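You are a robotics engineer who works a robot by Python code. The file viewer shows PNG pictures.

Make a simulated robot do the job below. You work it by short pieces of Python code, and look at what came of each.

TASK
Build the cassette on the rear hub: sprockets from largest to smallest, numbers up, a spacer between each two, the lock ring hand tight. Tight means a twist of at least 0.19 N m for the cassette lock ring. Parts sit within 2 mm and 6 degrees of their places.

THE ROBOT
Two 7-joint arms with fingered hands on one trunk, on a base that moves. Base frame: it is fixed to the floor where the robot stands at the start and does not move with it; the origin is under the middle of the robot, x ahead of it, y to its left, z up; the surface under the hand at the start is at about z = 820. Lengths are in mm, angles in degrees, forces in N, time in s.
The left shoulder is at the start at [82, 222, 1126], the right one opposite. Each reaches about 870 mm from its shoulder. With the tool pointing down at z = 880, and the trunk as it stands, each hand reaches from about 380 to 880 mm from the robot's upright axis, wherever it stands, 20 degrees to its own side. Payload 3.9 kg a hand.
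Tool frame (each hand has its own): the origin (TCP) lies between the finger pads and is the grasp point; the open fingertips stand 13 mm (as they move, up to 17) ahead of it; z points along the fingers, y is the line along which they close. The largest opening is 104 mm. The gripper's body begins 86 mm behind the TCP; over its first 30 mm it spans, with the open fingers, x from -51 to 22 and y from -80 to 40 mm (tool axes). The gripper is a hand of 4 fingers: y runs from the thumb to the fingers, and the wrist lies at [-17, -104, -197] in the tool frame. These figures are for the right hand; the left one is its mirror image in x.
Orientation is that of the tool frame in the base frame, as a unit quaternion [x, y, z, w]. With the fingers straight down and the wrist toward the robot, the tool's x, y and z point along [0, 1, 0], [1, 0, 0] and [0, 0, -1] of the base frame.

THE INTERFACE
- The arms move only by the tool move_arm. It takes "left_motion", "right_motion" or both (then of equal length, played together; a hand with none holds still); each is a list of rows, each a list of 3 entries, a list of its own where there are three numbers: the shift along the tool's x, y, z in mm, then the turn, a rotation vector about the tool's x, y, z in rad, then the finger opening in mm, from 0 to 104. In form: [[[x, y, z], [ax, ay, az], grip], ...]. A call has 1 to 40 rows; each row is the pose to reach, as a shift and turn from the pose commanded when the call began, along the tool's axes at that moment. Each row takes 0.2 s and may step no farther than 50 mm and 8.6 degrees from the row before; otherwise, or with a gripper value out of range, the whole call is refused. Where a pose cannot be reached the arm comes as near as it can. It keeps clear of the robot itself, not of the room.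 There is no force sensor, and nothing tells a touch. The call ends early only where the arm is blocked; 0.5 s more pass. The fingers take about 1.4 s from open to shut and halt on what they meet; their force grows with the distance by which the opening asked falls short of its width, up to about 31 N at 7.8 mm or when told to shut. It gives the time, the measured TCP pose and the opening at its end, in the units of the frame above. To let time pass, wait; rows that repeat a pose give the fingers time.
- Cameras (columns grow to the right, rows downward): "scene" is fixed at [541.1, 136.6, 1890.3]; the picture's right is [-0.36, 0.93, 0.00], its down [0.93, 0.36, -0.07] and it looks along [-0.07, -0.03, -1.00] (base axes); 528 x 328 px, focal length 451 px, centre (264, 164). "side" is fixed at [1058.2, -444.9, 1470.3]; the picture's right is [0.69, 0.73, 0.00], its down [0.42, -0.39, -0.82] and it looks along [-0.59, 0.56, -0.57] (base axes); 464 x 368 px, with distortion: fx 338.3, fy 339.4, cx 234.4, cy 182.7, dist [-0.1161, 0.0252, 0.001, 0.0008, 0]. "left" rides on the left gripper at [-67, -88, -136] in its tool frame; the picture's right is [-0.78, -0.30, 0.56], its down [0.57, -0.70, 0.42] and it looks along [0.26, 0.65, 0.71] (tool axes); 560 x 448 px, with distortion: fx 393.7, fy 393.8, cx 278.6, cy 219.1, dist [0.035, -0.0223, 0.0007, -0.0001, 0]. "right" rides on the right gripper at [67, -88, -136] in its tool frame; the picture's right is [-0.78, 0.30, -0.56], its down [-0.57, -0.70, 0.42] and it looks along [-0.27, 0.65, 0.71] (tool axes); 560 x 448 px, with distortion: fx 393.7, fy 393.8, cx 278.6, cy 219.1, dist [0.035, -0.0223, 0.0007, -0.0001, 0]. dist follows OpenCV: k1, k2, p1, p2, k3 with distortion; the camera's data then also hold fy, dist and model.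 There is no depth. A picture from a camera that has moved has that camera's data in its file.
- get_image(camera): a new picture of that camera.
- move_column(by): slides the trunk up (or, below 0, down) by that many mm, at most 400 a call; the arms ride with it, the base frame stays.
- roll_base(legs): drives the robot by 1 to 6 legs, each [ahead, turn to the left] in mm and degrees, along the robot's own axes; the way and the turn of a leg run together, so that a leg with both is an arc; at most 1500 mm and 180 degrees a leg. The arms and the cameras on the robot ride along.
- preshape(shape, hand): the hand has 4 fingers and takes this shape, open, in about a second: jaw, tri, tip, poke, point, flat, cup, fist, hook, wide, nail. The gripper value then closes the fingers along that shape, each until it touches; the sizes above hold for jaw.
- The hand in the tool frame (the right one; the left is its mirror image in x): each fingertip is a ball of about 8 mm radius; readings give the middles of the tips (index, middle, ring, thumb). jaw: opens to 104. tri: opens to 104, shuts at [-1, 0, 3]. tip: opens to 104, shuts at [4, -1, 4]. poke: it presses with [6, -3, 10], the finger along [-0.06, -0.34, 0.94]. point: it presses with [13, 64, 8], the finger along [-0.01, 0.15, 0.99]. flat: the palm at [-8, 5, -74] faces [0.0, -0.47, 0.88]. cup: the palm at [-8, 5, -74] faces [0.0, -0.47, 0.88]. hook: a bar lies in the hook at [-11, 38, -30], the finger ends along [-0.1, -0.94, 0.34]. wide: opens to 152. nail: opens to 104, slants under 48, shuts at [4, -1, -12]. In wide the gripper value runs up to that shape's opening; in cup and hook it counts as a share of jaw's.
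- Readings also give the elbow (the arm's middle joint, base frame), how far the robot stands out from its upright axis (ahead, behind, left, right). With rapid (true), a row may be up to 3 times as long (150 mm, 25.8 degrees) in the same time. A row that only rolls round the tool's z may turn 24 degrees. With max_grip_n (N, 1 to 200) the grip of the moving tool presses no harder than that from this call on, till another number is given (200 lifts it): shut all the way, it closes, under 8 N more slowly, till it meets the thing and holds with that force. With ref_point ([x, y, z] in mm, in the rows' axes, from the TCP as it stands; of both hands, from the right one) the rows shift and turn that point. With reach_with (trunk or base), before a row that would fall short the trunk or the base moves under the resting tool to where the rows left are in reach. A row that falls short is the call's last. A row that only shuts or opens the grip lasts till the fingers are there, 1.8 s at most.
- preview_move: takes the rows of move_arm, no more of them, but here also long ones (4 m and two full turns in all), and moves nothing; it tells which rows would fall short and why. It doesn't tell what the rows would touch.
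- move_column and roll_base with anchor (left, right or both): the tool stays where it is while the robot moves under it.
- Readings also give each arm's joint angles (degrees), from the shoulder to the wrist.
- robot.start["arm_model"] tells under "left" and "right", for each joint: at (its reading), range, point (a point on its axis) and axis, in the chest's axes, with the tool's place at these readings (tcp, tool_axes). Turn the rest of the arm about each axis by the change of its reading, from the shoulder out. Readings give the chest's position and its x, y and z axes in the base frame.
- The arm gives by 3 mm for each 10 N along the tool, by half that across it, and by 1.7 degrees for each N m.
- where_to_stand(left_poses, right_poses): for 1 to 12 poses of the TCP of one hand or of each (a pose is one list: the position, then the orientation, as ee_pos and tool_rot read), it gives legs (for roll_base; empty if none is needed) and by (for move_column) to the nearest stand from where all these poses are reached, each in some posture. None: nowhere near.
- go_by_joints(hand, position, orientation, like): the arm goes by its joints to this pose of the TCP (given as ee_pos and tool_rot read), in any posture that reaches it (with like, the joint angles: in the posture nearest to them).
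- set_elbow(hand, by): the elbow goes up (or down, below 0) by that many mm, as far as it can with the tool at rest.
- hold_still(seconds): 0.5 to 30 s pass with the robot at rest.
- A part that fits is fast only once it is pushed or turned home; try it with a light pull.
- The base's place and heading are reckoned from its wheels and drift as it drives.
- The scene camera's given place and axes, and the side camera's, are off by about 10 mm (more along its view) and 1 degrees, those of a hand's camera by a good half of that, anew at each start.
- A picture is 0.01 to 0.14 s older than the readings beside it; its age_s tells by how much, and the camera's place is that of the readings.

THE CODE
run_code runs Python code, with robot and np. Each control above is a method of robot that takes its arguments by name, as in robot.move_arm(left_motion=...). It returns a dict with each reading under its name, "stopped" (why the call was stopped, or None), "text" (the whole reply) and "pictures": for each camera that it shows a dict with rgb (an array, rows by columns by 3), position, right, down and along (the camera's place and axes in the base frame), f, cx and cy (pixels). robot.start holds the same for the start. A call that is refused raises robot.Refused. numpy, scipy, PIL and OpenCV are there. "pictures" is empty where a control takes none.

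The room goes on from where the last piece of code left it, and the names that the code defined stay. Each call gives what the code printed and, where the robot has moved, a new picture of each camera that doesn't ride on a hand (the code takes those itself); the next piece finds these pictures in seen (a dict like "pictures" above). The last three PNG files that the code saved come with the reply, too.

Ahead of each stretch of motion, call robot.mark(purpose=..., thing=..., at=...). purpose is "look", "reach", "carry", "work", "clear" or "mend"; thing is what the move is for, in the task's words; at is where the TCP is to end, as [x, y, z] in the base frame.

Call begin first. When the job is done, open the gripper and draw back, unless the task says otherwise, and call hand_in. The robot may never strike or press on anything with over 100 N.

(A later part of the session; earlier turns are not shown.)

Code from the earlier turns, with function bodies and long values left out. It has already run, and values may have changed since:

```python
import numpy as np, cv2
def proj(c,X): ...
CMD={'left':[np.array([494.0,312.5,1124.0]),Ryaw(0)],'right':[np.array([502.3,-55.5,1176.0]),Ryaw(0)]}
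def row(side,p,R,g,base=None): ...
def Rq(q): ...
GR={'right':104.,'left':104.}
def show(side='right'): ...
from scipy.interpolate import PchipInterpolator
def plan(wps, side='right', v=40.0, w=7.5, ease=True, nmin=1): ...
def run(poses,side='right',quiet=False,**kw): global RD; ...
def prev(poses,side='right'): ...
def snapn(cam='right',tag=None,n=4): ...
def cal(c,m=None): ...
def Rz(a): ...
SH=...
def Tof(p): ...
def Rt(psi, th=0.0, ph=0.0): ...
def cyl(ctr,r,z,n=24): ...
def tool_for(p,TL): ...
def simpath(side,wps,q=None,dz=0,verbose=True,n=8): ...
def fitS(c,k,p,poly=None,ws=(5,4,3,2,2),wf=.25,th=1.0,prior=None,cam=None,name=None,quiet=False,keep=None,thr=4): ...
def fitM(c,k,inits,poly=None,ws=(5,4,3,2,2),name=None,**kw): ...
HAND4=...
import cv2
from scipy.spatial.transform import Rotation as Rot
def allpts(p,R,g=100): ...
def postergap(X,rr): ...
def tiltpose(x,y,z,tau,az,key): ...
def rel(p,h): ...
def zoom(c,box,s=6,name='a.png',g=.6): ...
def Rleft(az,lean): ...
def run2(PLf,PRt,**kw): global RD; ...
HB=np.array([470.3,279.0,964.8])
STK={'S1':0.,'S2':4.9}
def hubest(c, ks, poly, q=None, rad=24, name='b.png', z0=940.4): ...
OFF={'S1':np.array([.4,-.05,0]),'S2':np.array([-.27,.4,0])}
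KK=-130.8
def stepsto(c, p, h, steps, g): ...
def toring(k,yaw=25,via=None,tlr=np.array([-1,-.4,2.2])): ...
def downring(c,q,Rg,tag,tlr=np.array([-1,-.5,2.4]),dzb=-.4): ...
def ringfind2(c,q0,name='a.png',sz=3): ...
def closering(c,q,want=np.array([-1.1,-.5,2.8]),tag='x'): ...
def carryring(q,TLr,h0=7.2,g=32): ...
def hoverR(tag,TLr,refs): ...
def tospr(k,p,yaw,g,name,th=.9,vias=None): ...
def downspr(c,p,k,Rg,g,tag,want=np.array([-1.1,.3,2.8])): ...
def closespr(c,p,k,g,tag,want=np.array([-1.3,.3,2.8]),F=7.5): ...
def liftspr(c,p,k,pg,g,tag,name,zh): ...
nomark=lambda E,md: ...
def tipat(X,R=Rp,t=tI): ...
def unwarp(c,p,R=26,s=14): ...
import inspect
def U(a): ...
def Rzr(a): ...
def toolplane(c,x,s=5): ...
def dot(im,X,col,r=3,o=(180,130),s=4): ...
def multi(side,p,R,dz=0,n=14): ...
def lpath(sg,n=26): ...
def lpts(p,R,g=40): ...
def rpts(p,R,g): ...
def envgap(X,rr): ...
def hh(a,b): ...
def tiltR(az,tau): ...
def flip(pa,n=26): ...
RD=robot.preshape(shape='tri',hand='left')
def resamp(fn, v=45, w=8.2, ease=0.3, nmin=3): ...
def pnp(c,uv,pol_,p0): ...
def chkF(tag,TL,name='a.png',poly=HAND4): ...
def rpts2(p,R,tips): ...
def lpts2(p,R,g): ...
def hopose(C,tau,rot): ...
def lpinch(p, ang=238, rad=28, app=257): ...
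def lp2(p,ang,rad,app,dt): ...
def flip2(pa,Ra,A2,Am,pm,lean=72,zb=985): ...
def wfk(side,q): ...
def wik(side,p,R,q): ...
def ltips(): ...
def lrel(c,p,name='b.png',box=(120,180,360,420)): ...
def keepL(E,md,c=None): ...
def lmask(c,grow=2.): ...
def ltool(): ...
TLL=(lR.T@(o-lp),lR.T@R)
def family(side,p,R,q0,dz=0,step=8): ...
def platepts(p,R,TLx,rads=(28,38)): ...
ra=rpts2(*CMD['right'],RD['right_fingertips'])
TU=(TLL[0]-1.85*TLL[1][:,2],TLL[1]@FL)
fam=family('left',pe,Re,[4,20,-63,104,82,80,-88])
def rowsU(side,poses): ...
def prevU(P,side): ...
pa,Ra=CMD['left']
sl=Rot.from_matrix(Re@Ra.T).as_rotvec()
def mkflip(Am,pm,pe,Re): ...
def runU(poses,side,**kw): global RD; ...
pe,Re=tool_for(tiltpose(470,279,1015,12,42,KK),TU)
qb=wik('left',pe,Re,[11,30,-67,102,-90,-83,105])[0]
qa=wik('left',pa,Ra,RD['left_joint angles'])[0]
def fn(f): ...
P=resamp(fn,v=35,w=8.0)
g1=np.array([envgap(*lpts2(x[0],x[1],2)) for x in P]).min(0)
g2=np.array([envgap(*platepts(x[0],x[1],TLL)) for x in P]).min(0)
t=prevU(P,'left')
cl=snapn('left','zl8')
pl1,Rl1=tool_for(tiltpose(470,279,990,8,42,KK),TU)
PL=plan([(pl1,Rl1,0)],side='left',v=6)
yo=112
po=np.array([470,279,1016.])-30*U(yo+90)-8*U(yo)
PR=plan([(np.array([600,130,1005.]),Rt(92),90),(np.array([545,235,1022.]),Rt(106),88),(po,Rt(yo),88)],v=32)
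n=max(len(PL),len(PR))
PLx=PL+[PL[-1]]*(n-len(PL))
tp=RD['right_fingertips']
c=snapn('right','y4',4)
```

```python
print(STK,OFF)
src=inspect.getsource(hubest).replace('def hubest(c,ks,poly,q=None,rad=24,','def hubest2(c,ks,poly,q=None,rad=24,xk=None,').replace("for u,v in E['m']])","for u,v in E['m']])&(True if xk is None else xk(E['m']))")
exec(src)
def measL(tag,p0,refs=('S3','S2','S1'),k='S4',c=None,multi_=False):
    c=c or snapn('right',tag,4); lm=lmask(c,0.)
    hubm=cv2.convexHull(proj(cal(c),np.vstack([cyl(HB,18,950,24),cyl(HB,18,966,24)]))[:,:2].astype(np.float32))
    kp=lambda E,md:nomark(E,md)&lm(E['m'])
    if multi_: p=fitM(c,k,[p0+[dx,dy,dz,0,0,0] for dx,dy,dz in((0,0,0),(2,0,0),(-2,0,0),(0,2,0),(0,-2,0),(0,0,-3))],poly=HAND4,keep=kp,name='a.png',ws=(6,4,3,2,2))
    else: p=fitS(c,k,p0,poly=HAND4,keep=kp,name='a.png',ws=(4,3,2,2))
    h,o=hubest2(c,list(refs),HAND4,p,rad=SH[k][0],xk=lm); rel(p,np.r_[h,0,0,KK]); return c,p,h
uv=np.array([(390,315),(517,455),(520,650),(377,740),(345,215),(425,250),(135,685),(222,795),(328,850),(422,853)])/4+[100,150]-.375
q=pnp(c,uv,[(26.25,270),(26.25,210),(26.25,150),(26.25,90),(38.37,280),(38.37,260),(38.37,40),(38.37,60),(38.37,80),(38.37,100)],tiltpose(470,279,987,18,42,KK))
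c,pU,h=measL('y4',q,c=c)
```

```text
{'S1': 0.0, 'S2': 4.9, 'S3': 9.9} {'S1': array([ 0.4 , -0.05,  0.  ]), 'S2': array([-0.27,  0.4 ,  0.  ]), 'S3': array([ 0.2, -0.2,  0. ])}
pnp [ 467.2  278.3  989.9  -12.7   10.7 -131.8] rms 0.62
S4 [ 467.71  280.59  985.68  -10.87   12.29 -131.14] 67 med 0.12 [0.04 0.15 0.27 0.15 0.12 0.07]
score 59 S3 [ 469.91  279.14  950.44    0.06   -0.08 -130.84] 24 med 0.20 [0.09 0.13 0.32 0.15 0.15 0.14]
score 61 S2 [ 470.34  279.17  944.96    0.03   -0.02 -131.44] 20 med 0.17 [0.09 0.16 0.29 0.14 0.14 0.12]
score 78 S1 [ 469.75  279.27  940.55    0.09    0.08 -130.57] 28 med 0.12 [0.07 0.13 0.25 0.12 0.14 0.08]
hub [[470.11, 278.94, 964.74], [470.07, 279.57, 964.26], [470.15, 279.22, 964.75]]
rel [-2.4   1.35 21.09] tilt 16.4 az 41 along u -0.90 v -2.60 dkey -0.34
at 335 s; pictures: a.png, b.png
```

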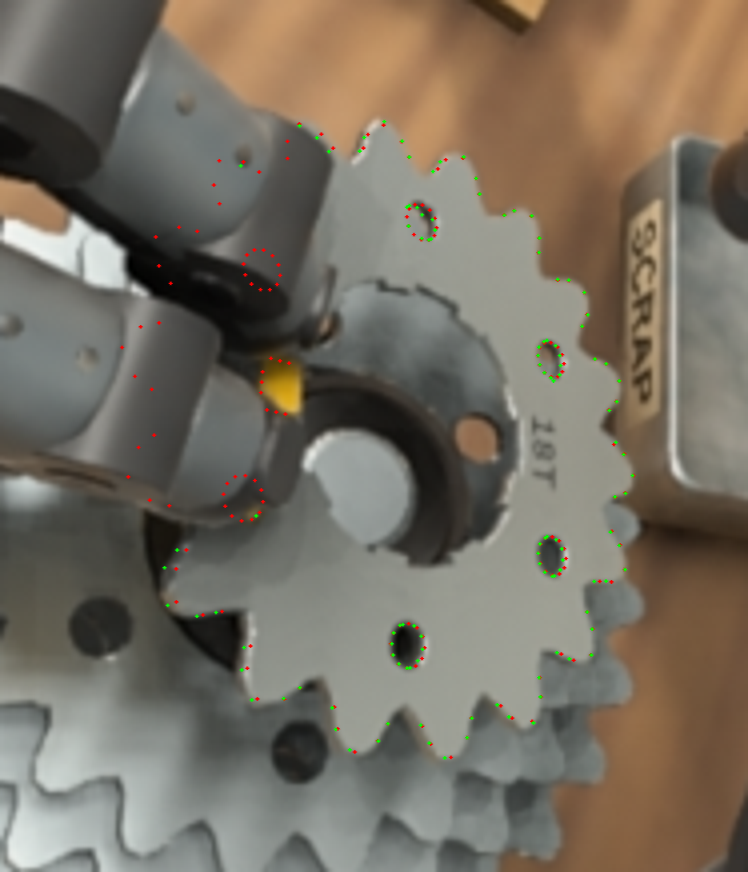

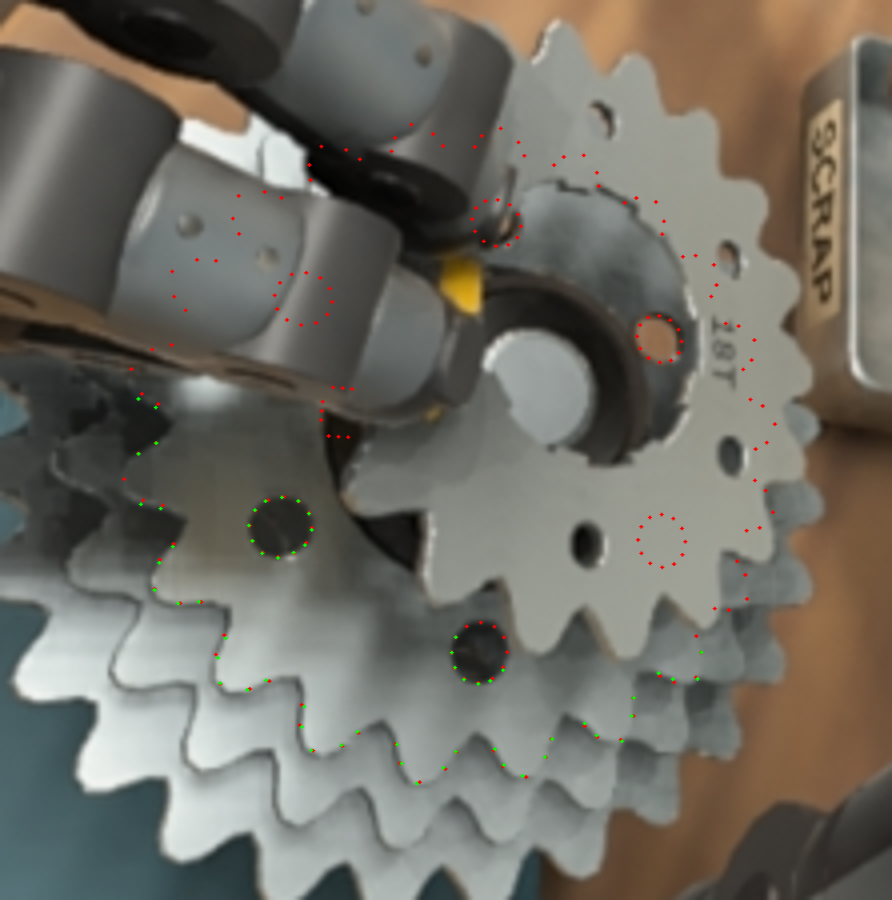

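```python
def relL(c,pnow,pdes):
    p0,R0=c['cmd']['left']; A=Tof(pnow); B=Tof(pdes); dR=B[1]@A[1].T
    return B[0]+dR@(p0-A[0]),dR@R0
def tgtL(h,su,dz,tau,az=41,sv=0): u=U(az); return tiltpose(h[0]+u[0]*su+u[1]*sv,h[1]+u[1]*su-u[0]*sv,h[2]+dz,tau,az,KK)
def casgap(X,rr):
    r=np.hypot(X[:,0]-HB[0],X[:,1]-HB[1]); z=X[:,2]-HB[2]
    return min((np.hypot(np.maximum(r-R_,0),np.maximum(z-zt,0))-rr).min() for R_,zt in((58.4,-24.2),(50.4,-19.3),(44.4,-14.3),(21.5,-11.2),(17.3,0)))
lp,lR=ltool(); o,R=Tof(pU); TU=(lR.T@(o-lp),lR.T@R); print('plate in left tool',TU[0].round(1),'hand pitch',np.degrees(np.arcsin(-lR[2,2])).round(1))
for dz in (4,0,-1.5): print(dz,casgap(*lpts2(*relL(c,pU,tgtL(h,1.1,dz,16.4)),-3)).round(1))
P=[(*relL(c,pU,tgtL(h,su,dz,16.4,sv=sv)),0) for su,dz,sv in ((-.2,18,-1.6),(.8,13,-.4),(1.3,8,0),(1.3,4.5,0))]
run(P,side='left')
c,pU,h=measL('y5',tgtL(h,1.3,4.5,16.4),multi_=True); zoom(c,(100,220,280,420),6,'c.png',.7)
```

```text
plate in left tool [ 9.5 -5.5 31.3] hand pitch 4.3
4 -0.4
0 -4.3
-1.5 -5.7
t 336.0 stop None pos [453.3, 253.7, 977.1] d [ 0.7 -1.1  1.7] yaw -10.7 drot [-0.09  0.21 -0.32] grip 3.7
   tips [[-8.7, 9.0, 3.3], [10.8, 6.6, 2.9], [29.5, -5.0, -65.1], [-1.3, -5.5, 1.1]] q [13.5, 23.6, -69.0, 77.5, -104.2, -90.1, 118.7] elbow [38.4, 355.4, 1032.6] chest [38.0, 8.7, 1298.5]
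score 93 S4 [ 471.98  279.3   971.53  -11.43   12.2  -131.32] 64 med 0.07 [0.04 0.15 0.27 0.14 0.12 0.07]
score 45 S3 [ 469.85  279.17  951.04    0.03   -0.07 -130.74] 15 med 0.18 [0.1  0.16 0.43 0.15 0.15 0.16]
score 68 S2 [ 470.26  279.28  944.79    0.03   -0.04 -131.26] 19 med 0.14 [0.09 0.16 0.31 0.13 0.15 0.12]
score 103 S1 [ 469.72  279.35  940.62    0.11    0.1  -130.53] 54 med 0.11 [0.04 0.1  0.18 0.1  0.09 0.04]
hub [[470.05, 278.97, 965.34], [469.99, 279.68, 964.09], [470.12, 279.3, 964.82]]
rel [ 1.92 -0.02  6.78] tilt 16.7 az 43 along u 1.39 v 1.33 dkey -0.52
at 336 s; pictures: scene, side, a.png, b.png, c.png
```

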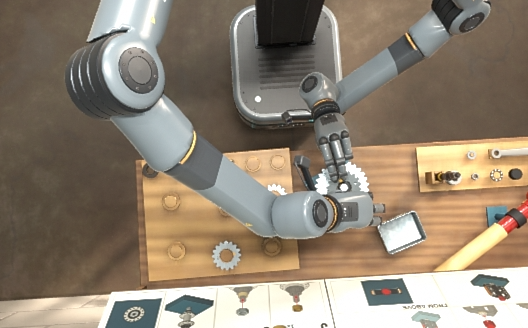

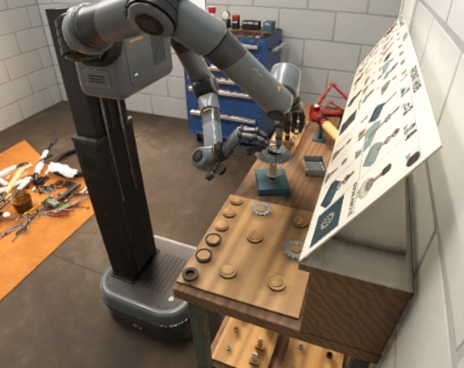

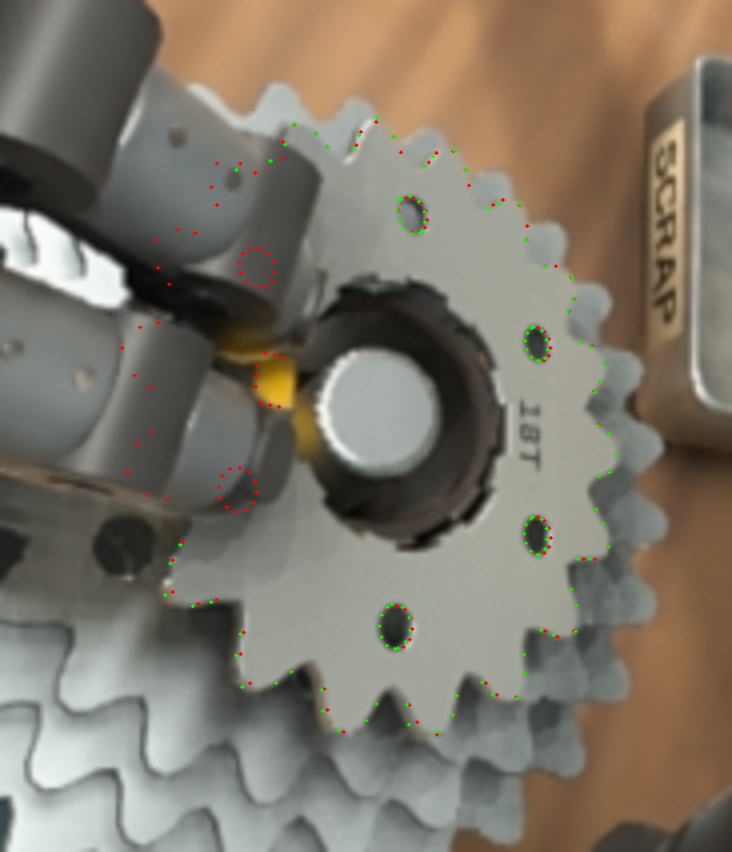

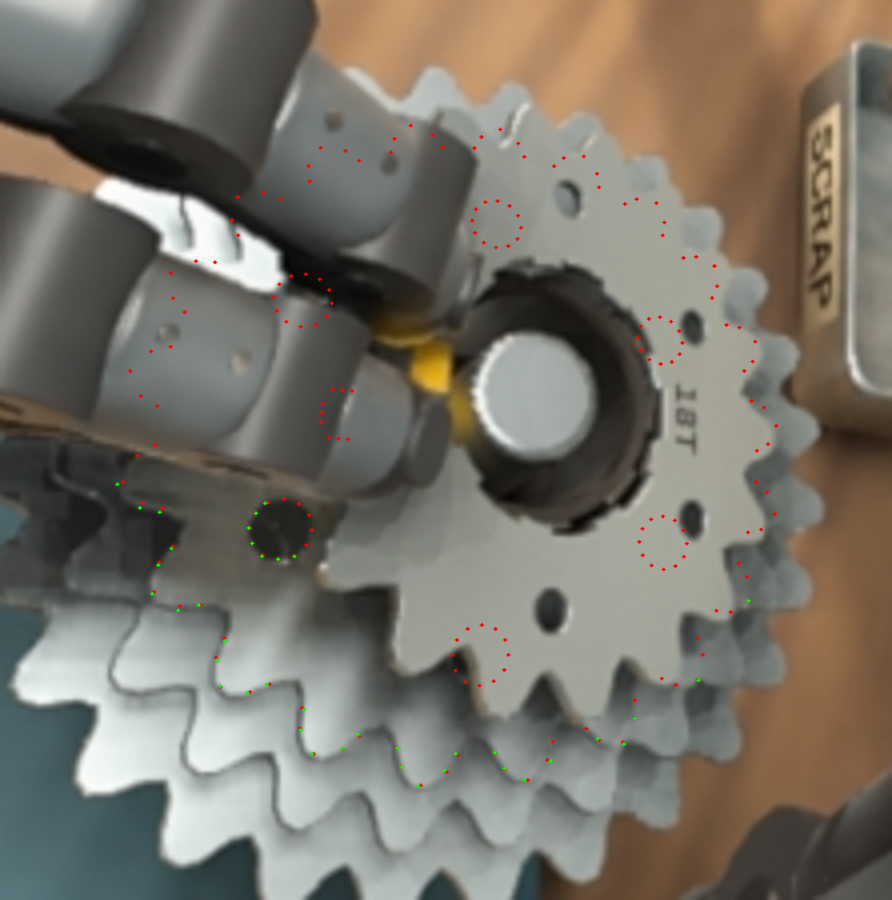

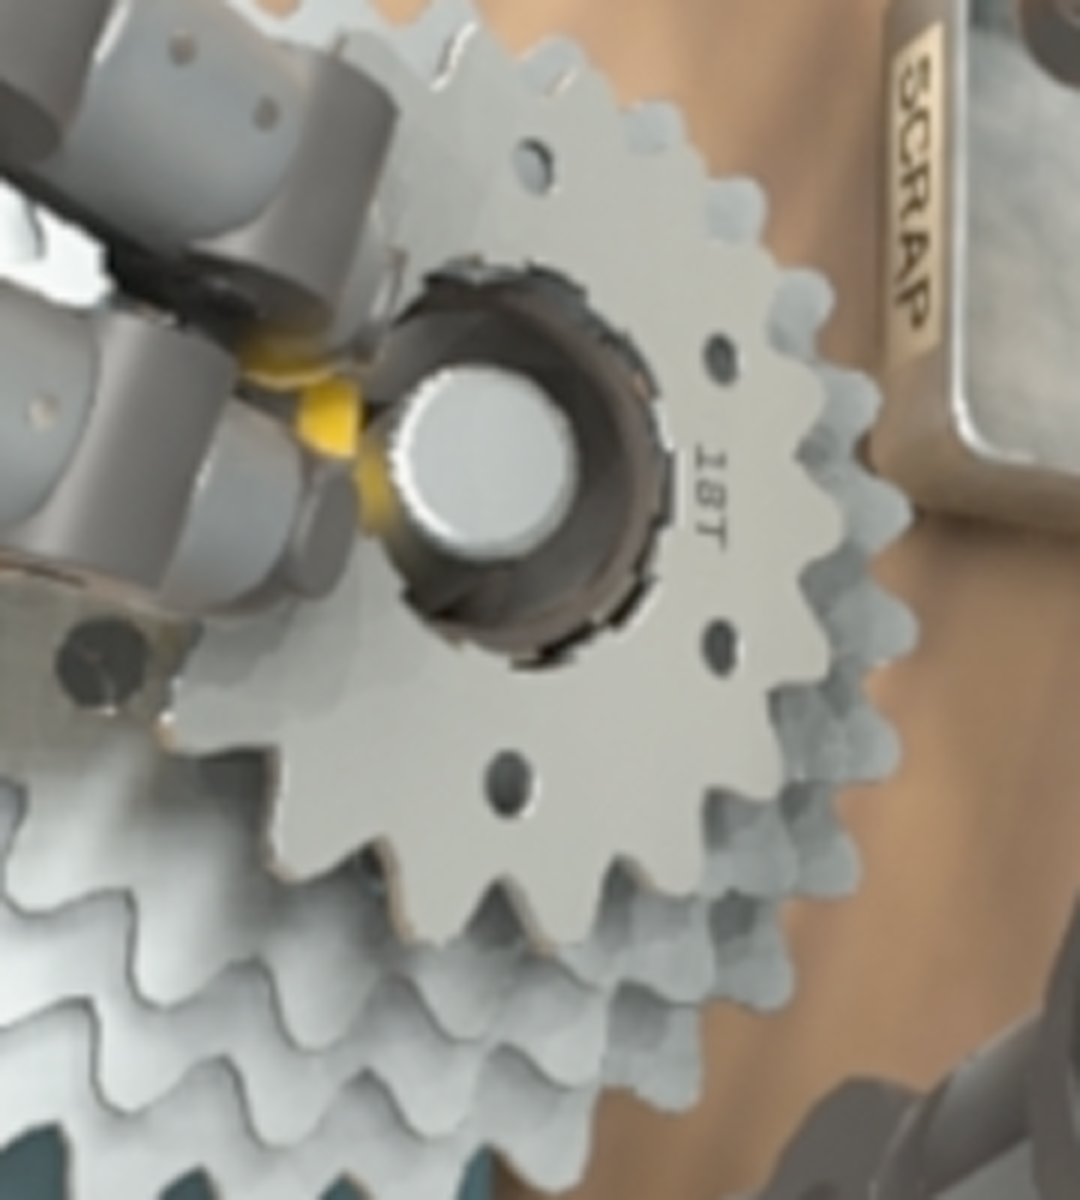

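```python
cl=snapn('left','zl9'); zoom(cl,(160,200,460,448),4,'c.png',.55)
lp,lR=ltool(); o,R=Tof(pU); pinL=np.array([.5,1.2,2.]); Pp=CMD['left'][0]+CMD['left'][1]@pinL; pinP=R.T@(lp+lR@pinL-o); print('pinch in plate',pinP.round(1),np.hypot(*pinP[:2]))
def handfor(c,pnow,pdes,dth):
    # left command: pinch point goes where the plate pose pdes puts it; hand pitched by dth about the tilt axis
    p0,R0=c['cmd']['left']; A=Tof(pnow); B=Tof(pdes); lp_,lR_=np.array(c['rd']['left_ee_pos']),Rq(c['rd']['left_tool_rot'])
    pp=A[1].T@(lp_+lR_@pinL-A[0]); pp[2]=-.93
    dP=(B[0]+B[1]@pp)-(A[0]+A[1]@pp); Rn=Rz(pdes[5]-pnow[5])@tiltR(221,dth)@R0
    return p0+R0@pinL+dP-Rn@pinL,Rn
for nm,su,dz,tau,dth in (('now',1.4,6.8,16.7,0),('A',1.9,1.6,23,6.3),('B',1.,-1.9,17,11),('C',.2,-3.5,8,13),('C2',.2,-3.5,8,17)):
    x=handfor(c,pU,tgtL(h,su,dz,tau),dth); X,rr=lpts2(x[0]+(lp-CMD['left'][0]),x[1],-3)
    print(nm,x[0].round(1),'gap',[round(casgap(X[i:i+1],rr[i:i+1]),1) for i in (30,32,34,36,37,38,39,41)])
```

```text
pinch in plate [30.1  2.8 -2. ] 30.246342038556715
now [452.  255.6 975.3] gap [np.float64(3.3), np.float64(6.4), np.float64(1.7), np.float64(1.8), np.float64(3.8), np.float64(5.0), np.float64(5.8), np.float64(11.5)]
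A [453.1 256.5 973.4] gap [np.float64(1.8), np.float64(5.4), np.float64(1.7), np.float64(2.5), np.float64(5.2), np.float64(7.1), np.float64(8.4), np.float64(14.3)]
B [451.6 255.2 967.2] gap [np.float64(2.9), np.float64(-0.2), np.float64(-1.6), np.float64(1.7), np.float64(4.1), np.float64(5.7), np.float64(8.6), np.float64(15.9)]
C [450.4 254.1 961.1] gap [np.float64(-3.2), np.float64(-5.9), np.float64(-3.4), np.float64(-1.4), np.float64(0.5), np.float64(3.4), np.float64(7.6), np.float64(15.8)]
C2 [450.3 254.1 961.3] gap [np.float64(-3.1), np.float64(-5.1), np.float64(-2.1), np.float64(0.5), np.float64(3.1), np.float64(6.0), np.float64(10.1), np.float64(18.1)]
at 336 s; pictures: c.png
```

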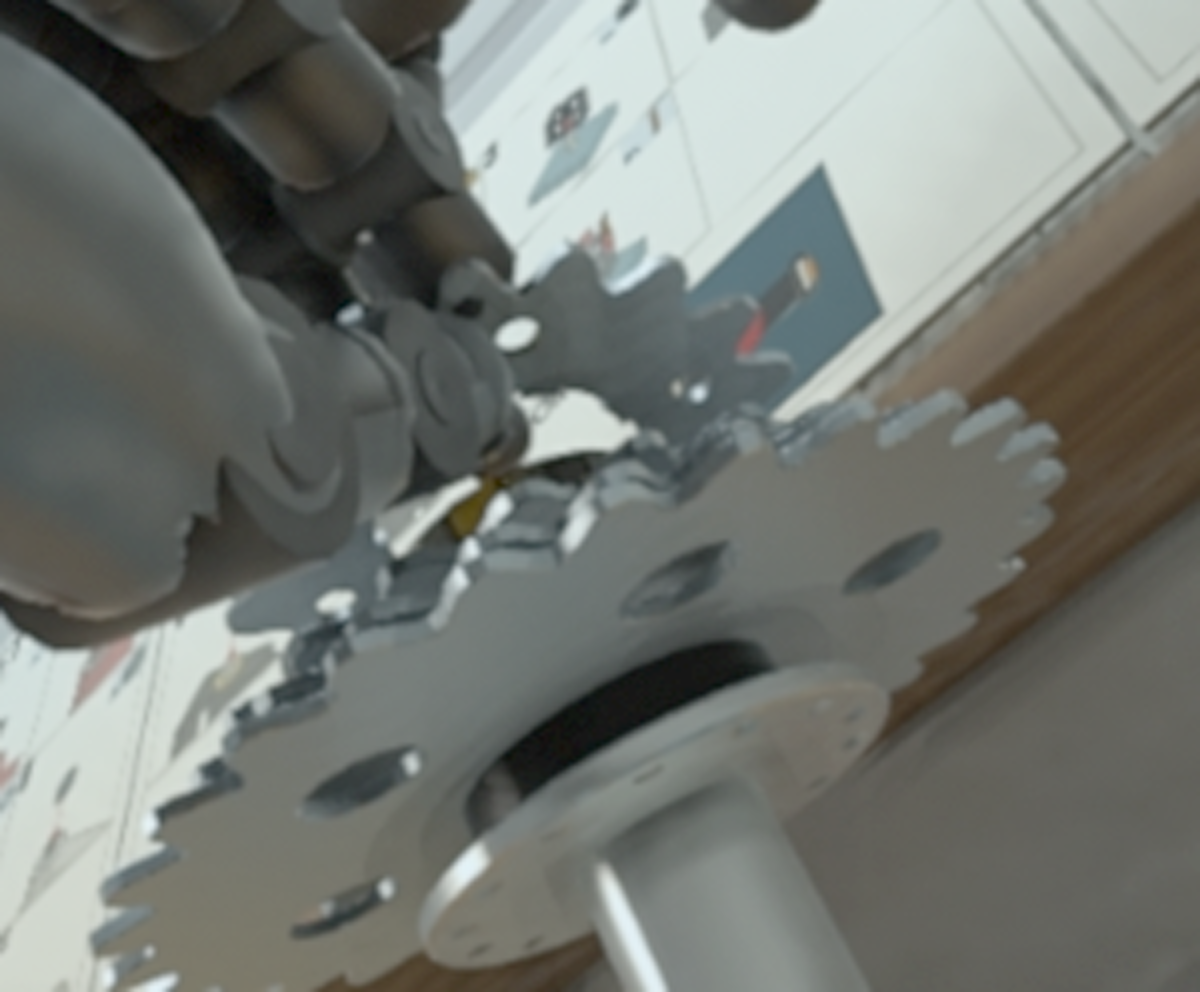

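```python
P=[(*handfor(c,pU,tgtL(h,su,dz,16.7+dth,az=42,sv=sv),dth),0) for su,dz,dth,sv in ((1.7,6,2.5,.5),(2.0,4,5,0),(2.0,2.4,6,0))]
run(P,side='left')
c,pU,h=measL('y6',tgtL(h,2,2.6,22.7),refs=('S2','S1'),multi_=True); zoom(c,(100,220,280,420),6,'c.png',.7)
```

```text
t 336.9 stop None pos [452.5, 255.3, 974.8] d [-0.6 -1.3  0.7] yaw 15.0 drot [-0.16  0.09  0.12] grip 3.7
   tips [[-8.7, 9.0, 3.3], [10.8, 6.6, 2.9], [29.5, -5.0, -65.1], [-1.3, -5.5, 1.1]] q [11.5, 24.3, -68.1, 82.3, -100.0, -86.8, 115.4] elbow [28.1, 355.7, 1032.1] chest [37.9, 8.7, 1298.5]
score 79 S4 [ 471.06  280.44  967.31  -15.01   16.06 -131.11] 52 med 0.13 [0.04 0.16 0.3  0.17 0.13 0.08]
score 67 S2 [ 470.22  279.27  945.48    0.16    0.13 -131.35] 31 med 0.17 [0.05 0.14 0.26 0.12 0.13 0.07]
score 108 S1 [ 469.65  279.5   940.58    0.11    0.14 -130.5 ] 62 med 0.08 [0.03 0.1  0.17 0.1  0.09 0.03]
hub [[469.95, 279.67, 964.78], [470.05, 279.45, 964.78]]
rel [1.05 0.88 2.53] tilt 22.0 az 43 along u 1.37 v 0.07 dkey -0.31
at 337 s; pictures: scene, side, a.png, b.png, c.png
```

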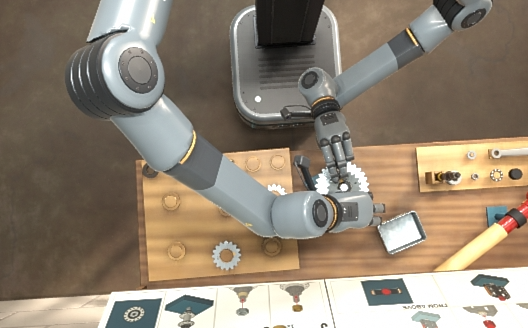

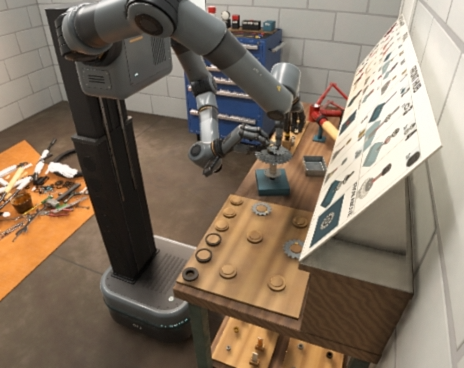

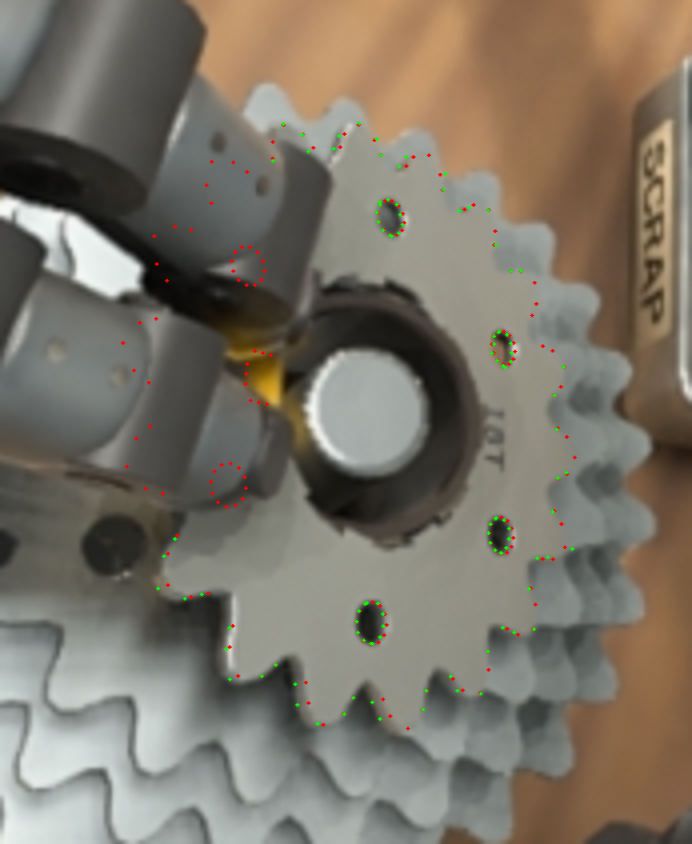

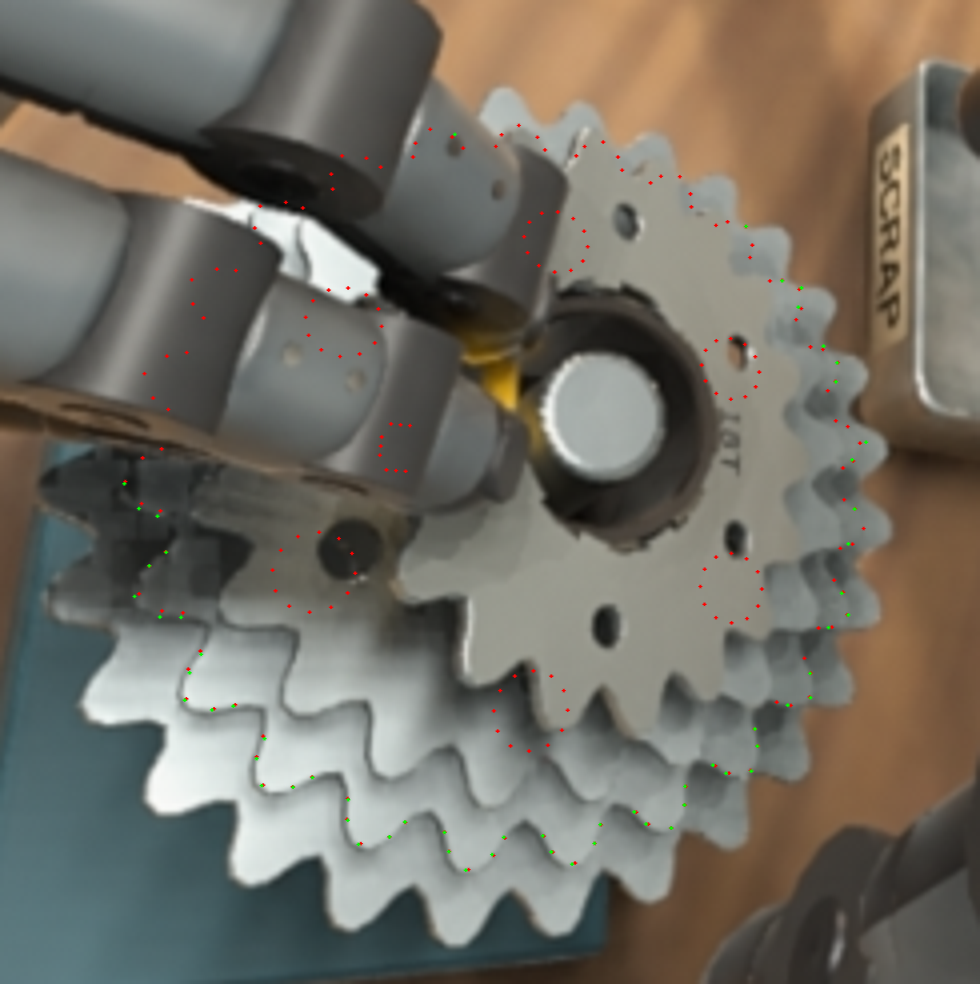

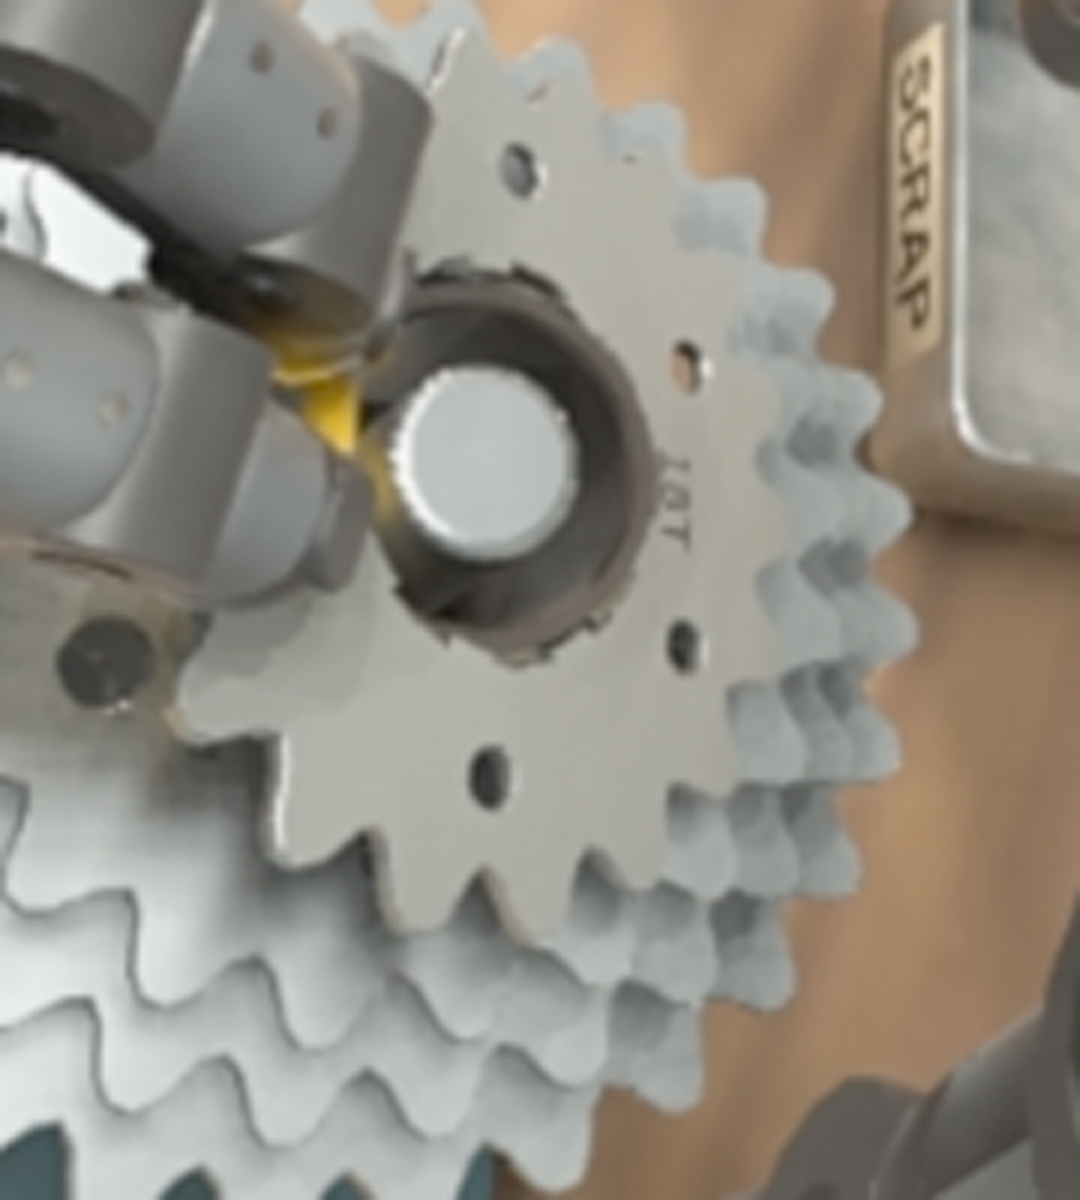

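```python
P=[(*handfor(c,pU,tgtL(h,su,dz,tau,az=43),dth),0) for su,dz,tau,dth in ((1.5,1,22,1),(1.3,-.5,19.5,2.5),(1.0,-1.8,17.3,4),(.7,-2.8,15.5,5))]
print([x[0].round(1) for x in P])
run(P,side='left')
c,pU,h=measL('y7',tgtL(h,.8,-2,16.5),refs=('S2','S1'),multi_=True); zoom(c,(100,220,280,420),6,'c.png',.7)
cl=snapn('left','zl10'); zoom(cl,(160,200,460,448),4,'b.png',.55)
```

```text
[array([453.3, 256.6, 972.6]), array([452.8, 256.2, 970. ]), array([452.3, 255.7, 967.6]), array([451.9, 255.3, 965.8])]
t 337.9 stop None pos [452.9, 253.1, 968.4] d [ 1.  -2.2  2.6] yaw 22.5 drot [ 0.16 -0.19  0.15] grip 3.7
   tips [[-8.7, 9.0, 3.3], [10.8, 6.6, 2.9], [29.5, -5.0, -65.1], [-1.3, -5.5, 1.1]] q [10.0, 24.2, -67.8, 84.6, -97.0, -84.6, 113.5] elbow [21.5, 351.2, 1030.0] chest [37.7, 8.5, 1298.5]
score 100 S4 [ 470.44  279.62  963.35  -10.54    9.85 -130.84] 62 med 0.07 [0.04 0.15 0.28 0.15 0.13 0.07]
score 74 S2 [ 470.19  279.39  945.31    0.08    0.02 -131.42] 29 med 0.14 [0.05 0.15 0.25 0.13 0.12 0.07]
score 114 S1 [ 469.64  279.62  940.36    0.18    0.16 -130.48] 67 med 0.09 [0.03 0.1  0.18 0.1  0.08 0.03]
hub [[469.92, 279.79, 964.61], [470.04, 279.57, 964.56]]
rel [ 0.46 -0.07 -1.23] tilt 14.4 az 47 along u 0.26 v 0.38 dkey -0.04
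at 338 s; pictures: scene, side, a.png, c.png, b.png
```

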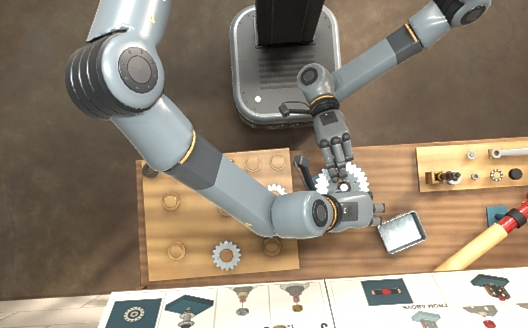

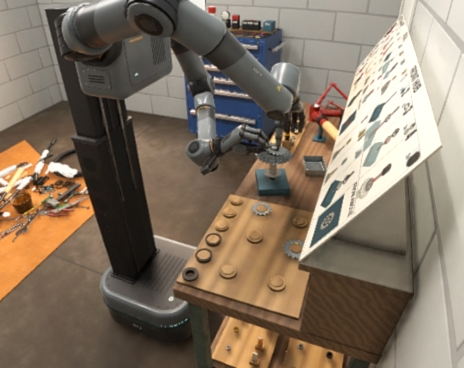

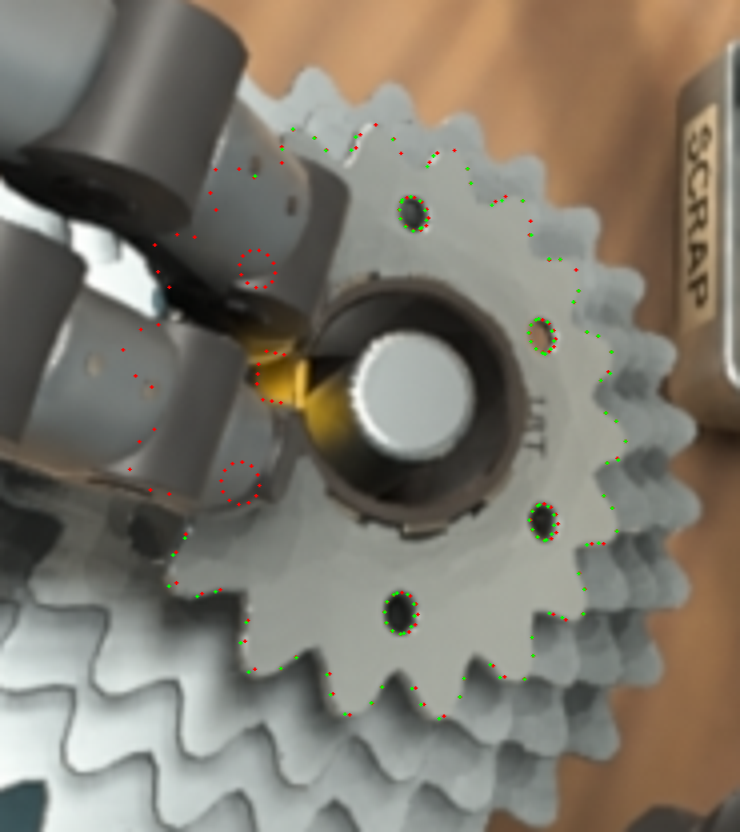

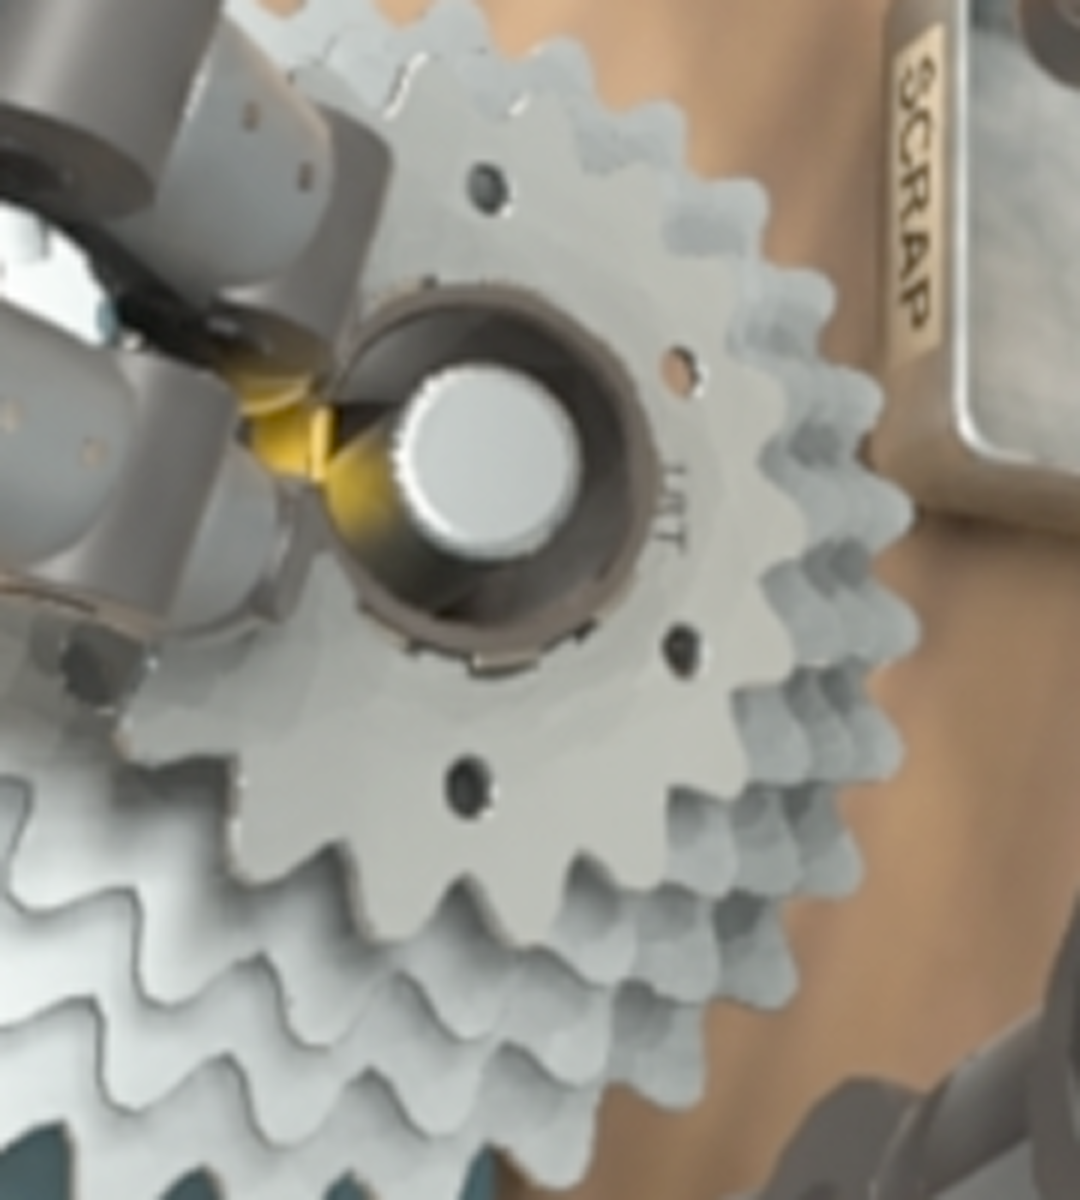

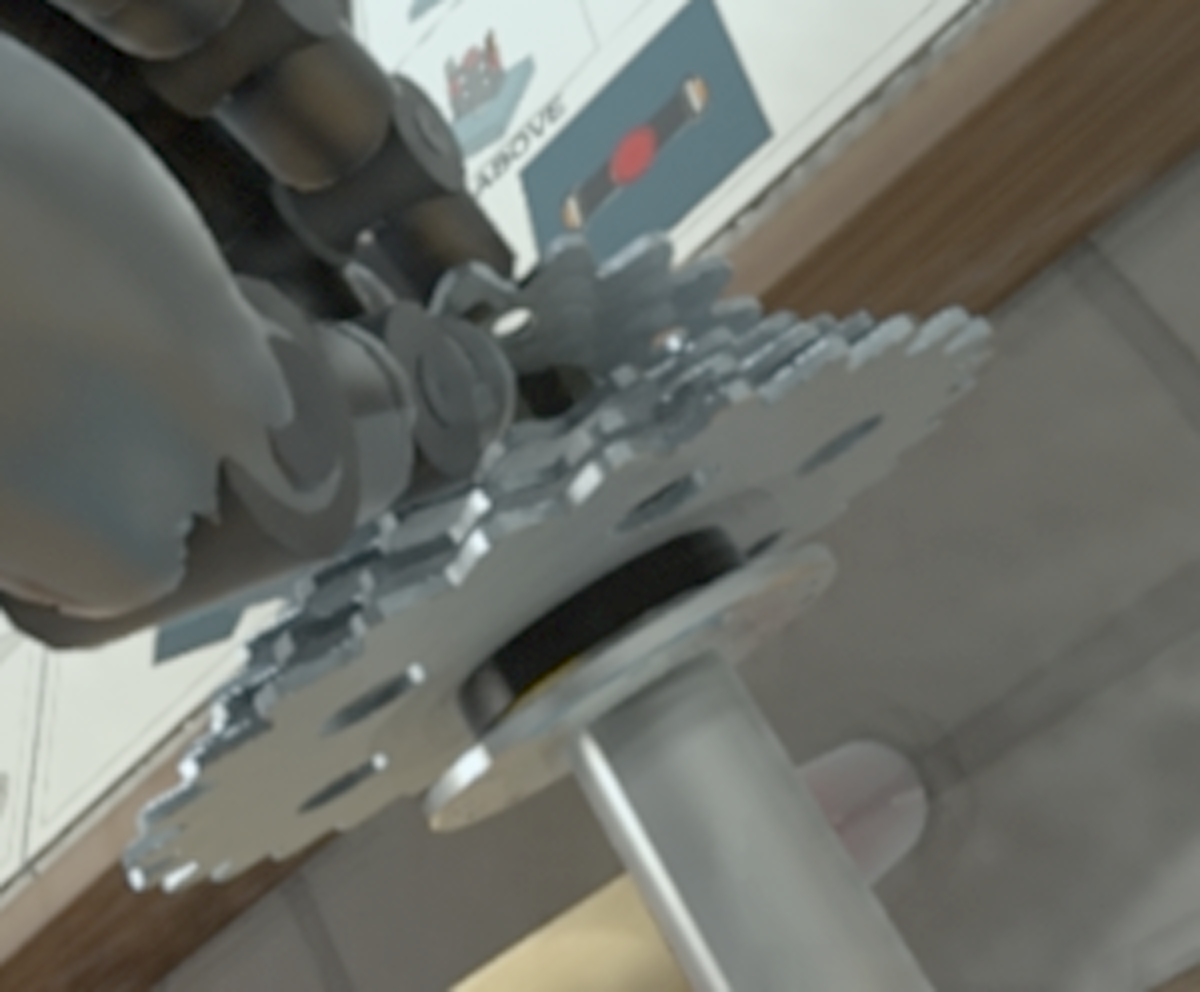

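```python
l1,Rl=CMD['left']; uo=U(219)
P=[(l1+uo*o_+[0,0,z_],Rl,g) for o_,z_,g in ((0,3.5,0),(0,8,8),(2,9,8),(6,9,8),(11,9,8),(17,9,8),(24,9.5,8))]
run(P,side='left')
c,pU,h=measL('y8',tgtL(h,1,-1.5,17),refs=('S2','S1'),multi_=True); zoom(c,(80,220,280,420),6,'c.png',.7)
cl=snapn('left','zl11'); zoom(cl,(160,200,460,448),4,'b.png',.55)
```

```text
t 339.7 stop None pos [432.0, 240.6, 975.9] d [-1.3  0.4  0.6] yaw 22.4 drot [0.18 0.   0.32] grip 9.3
   tips [[-7.5, 10.8, 3.6], [11.1, 11.3, 2.6], [29.4, -5.9, -57.8], [-1.7, -11.0, 2.3]] q [7.9, 25.0, -69.0, 88.3, -98.2, -85.9, 111.0] elbow [7.9, 349.4, 1030.2] chest [37.7, 8.5, 1298.5]
score 124 S4 [ 470.64  279.11  964.69  -10.52    9.84 -130.75] 77 med 0.09 [0.03 0.11 0.2  0.1  0.11 0.05]
score 68 S2 [ 470.19  278.51  947.05    0.08    0.04 -131.23] 33 med 0.15 [0.05 0.13 0.24 0.12 0.12 0.07]
score 111 S1 [ 469.72  278.77  942.4     0.06    0.08 -130.53] 70 med 0.10 [0.03 0.09 0.15 0.09 0.08 0.03]
hub [[469.92, 278.91, 966.35], [470.12, 278.72, 966.6]]
rel [ 0.62  0.3  -1.79] tilt 14.4 az 47 along u 0.64 v 0.25 dkey 0.05
at 340 s; pictures: scene, side, a.png, c.png, b.png
```

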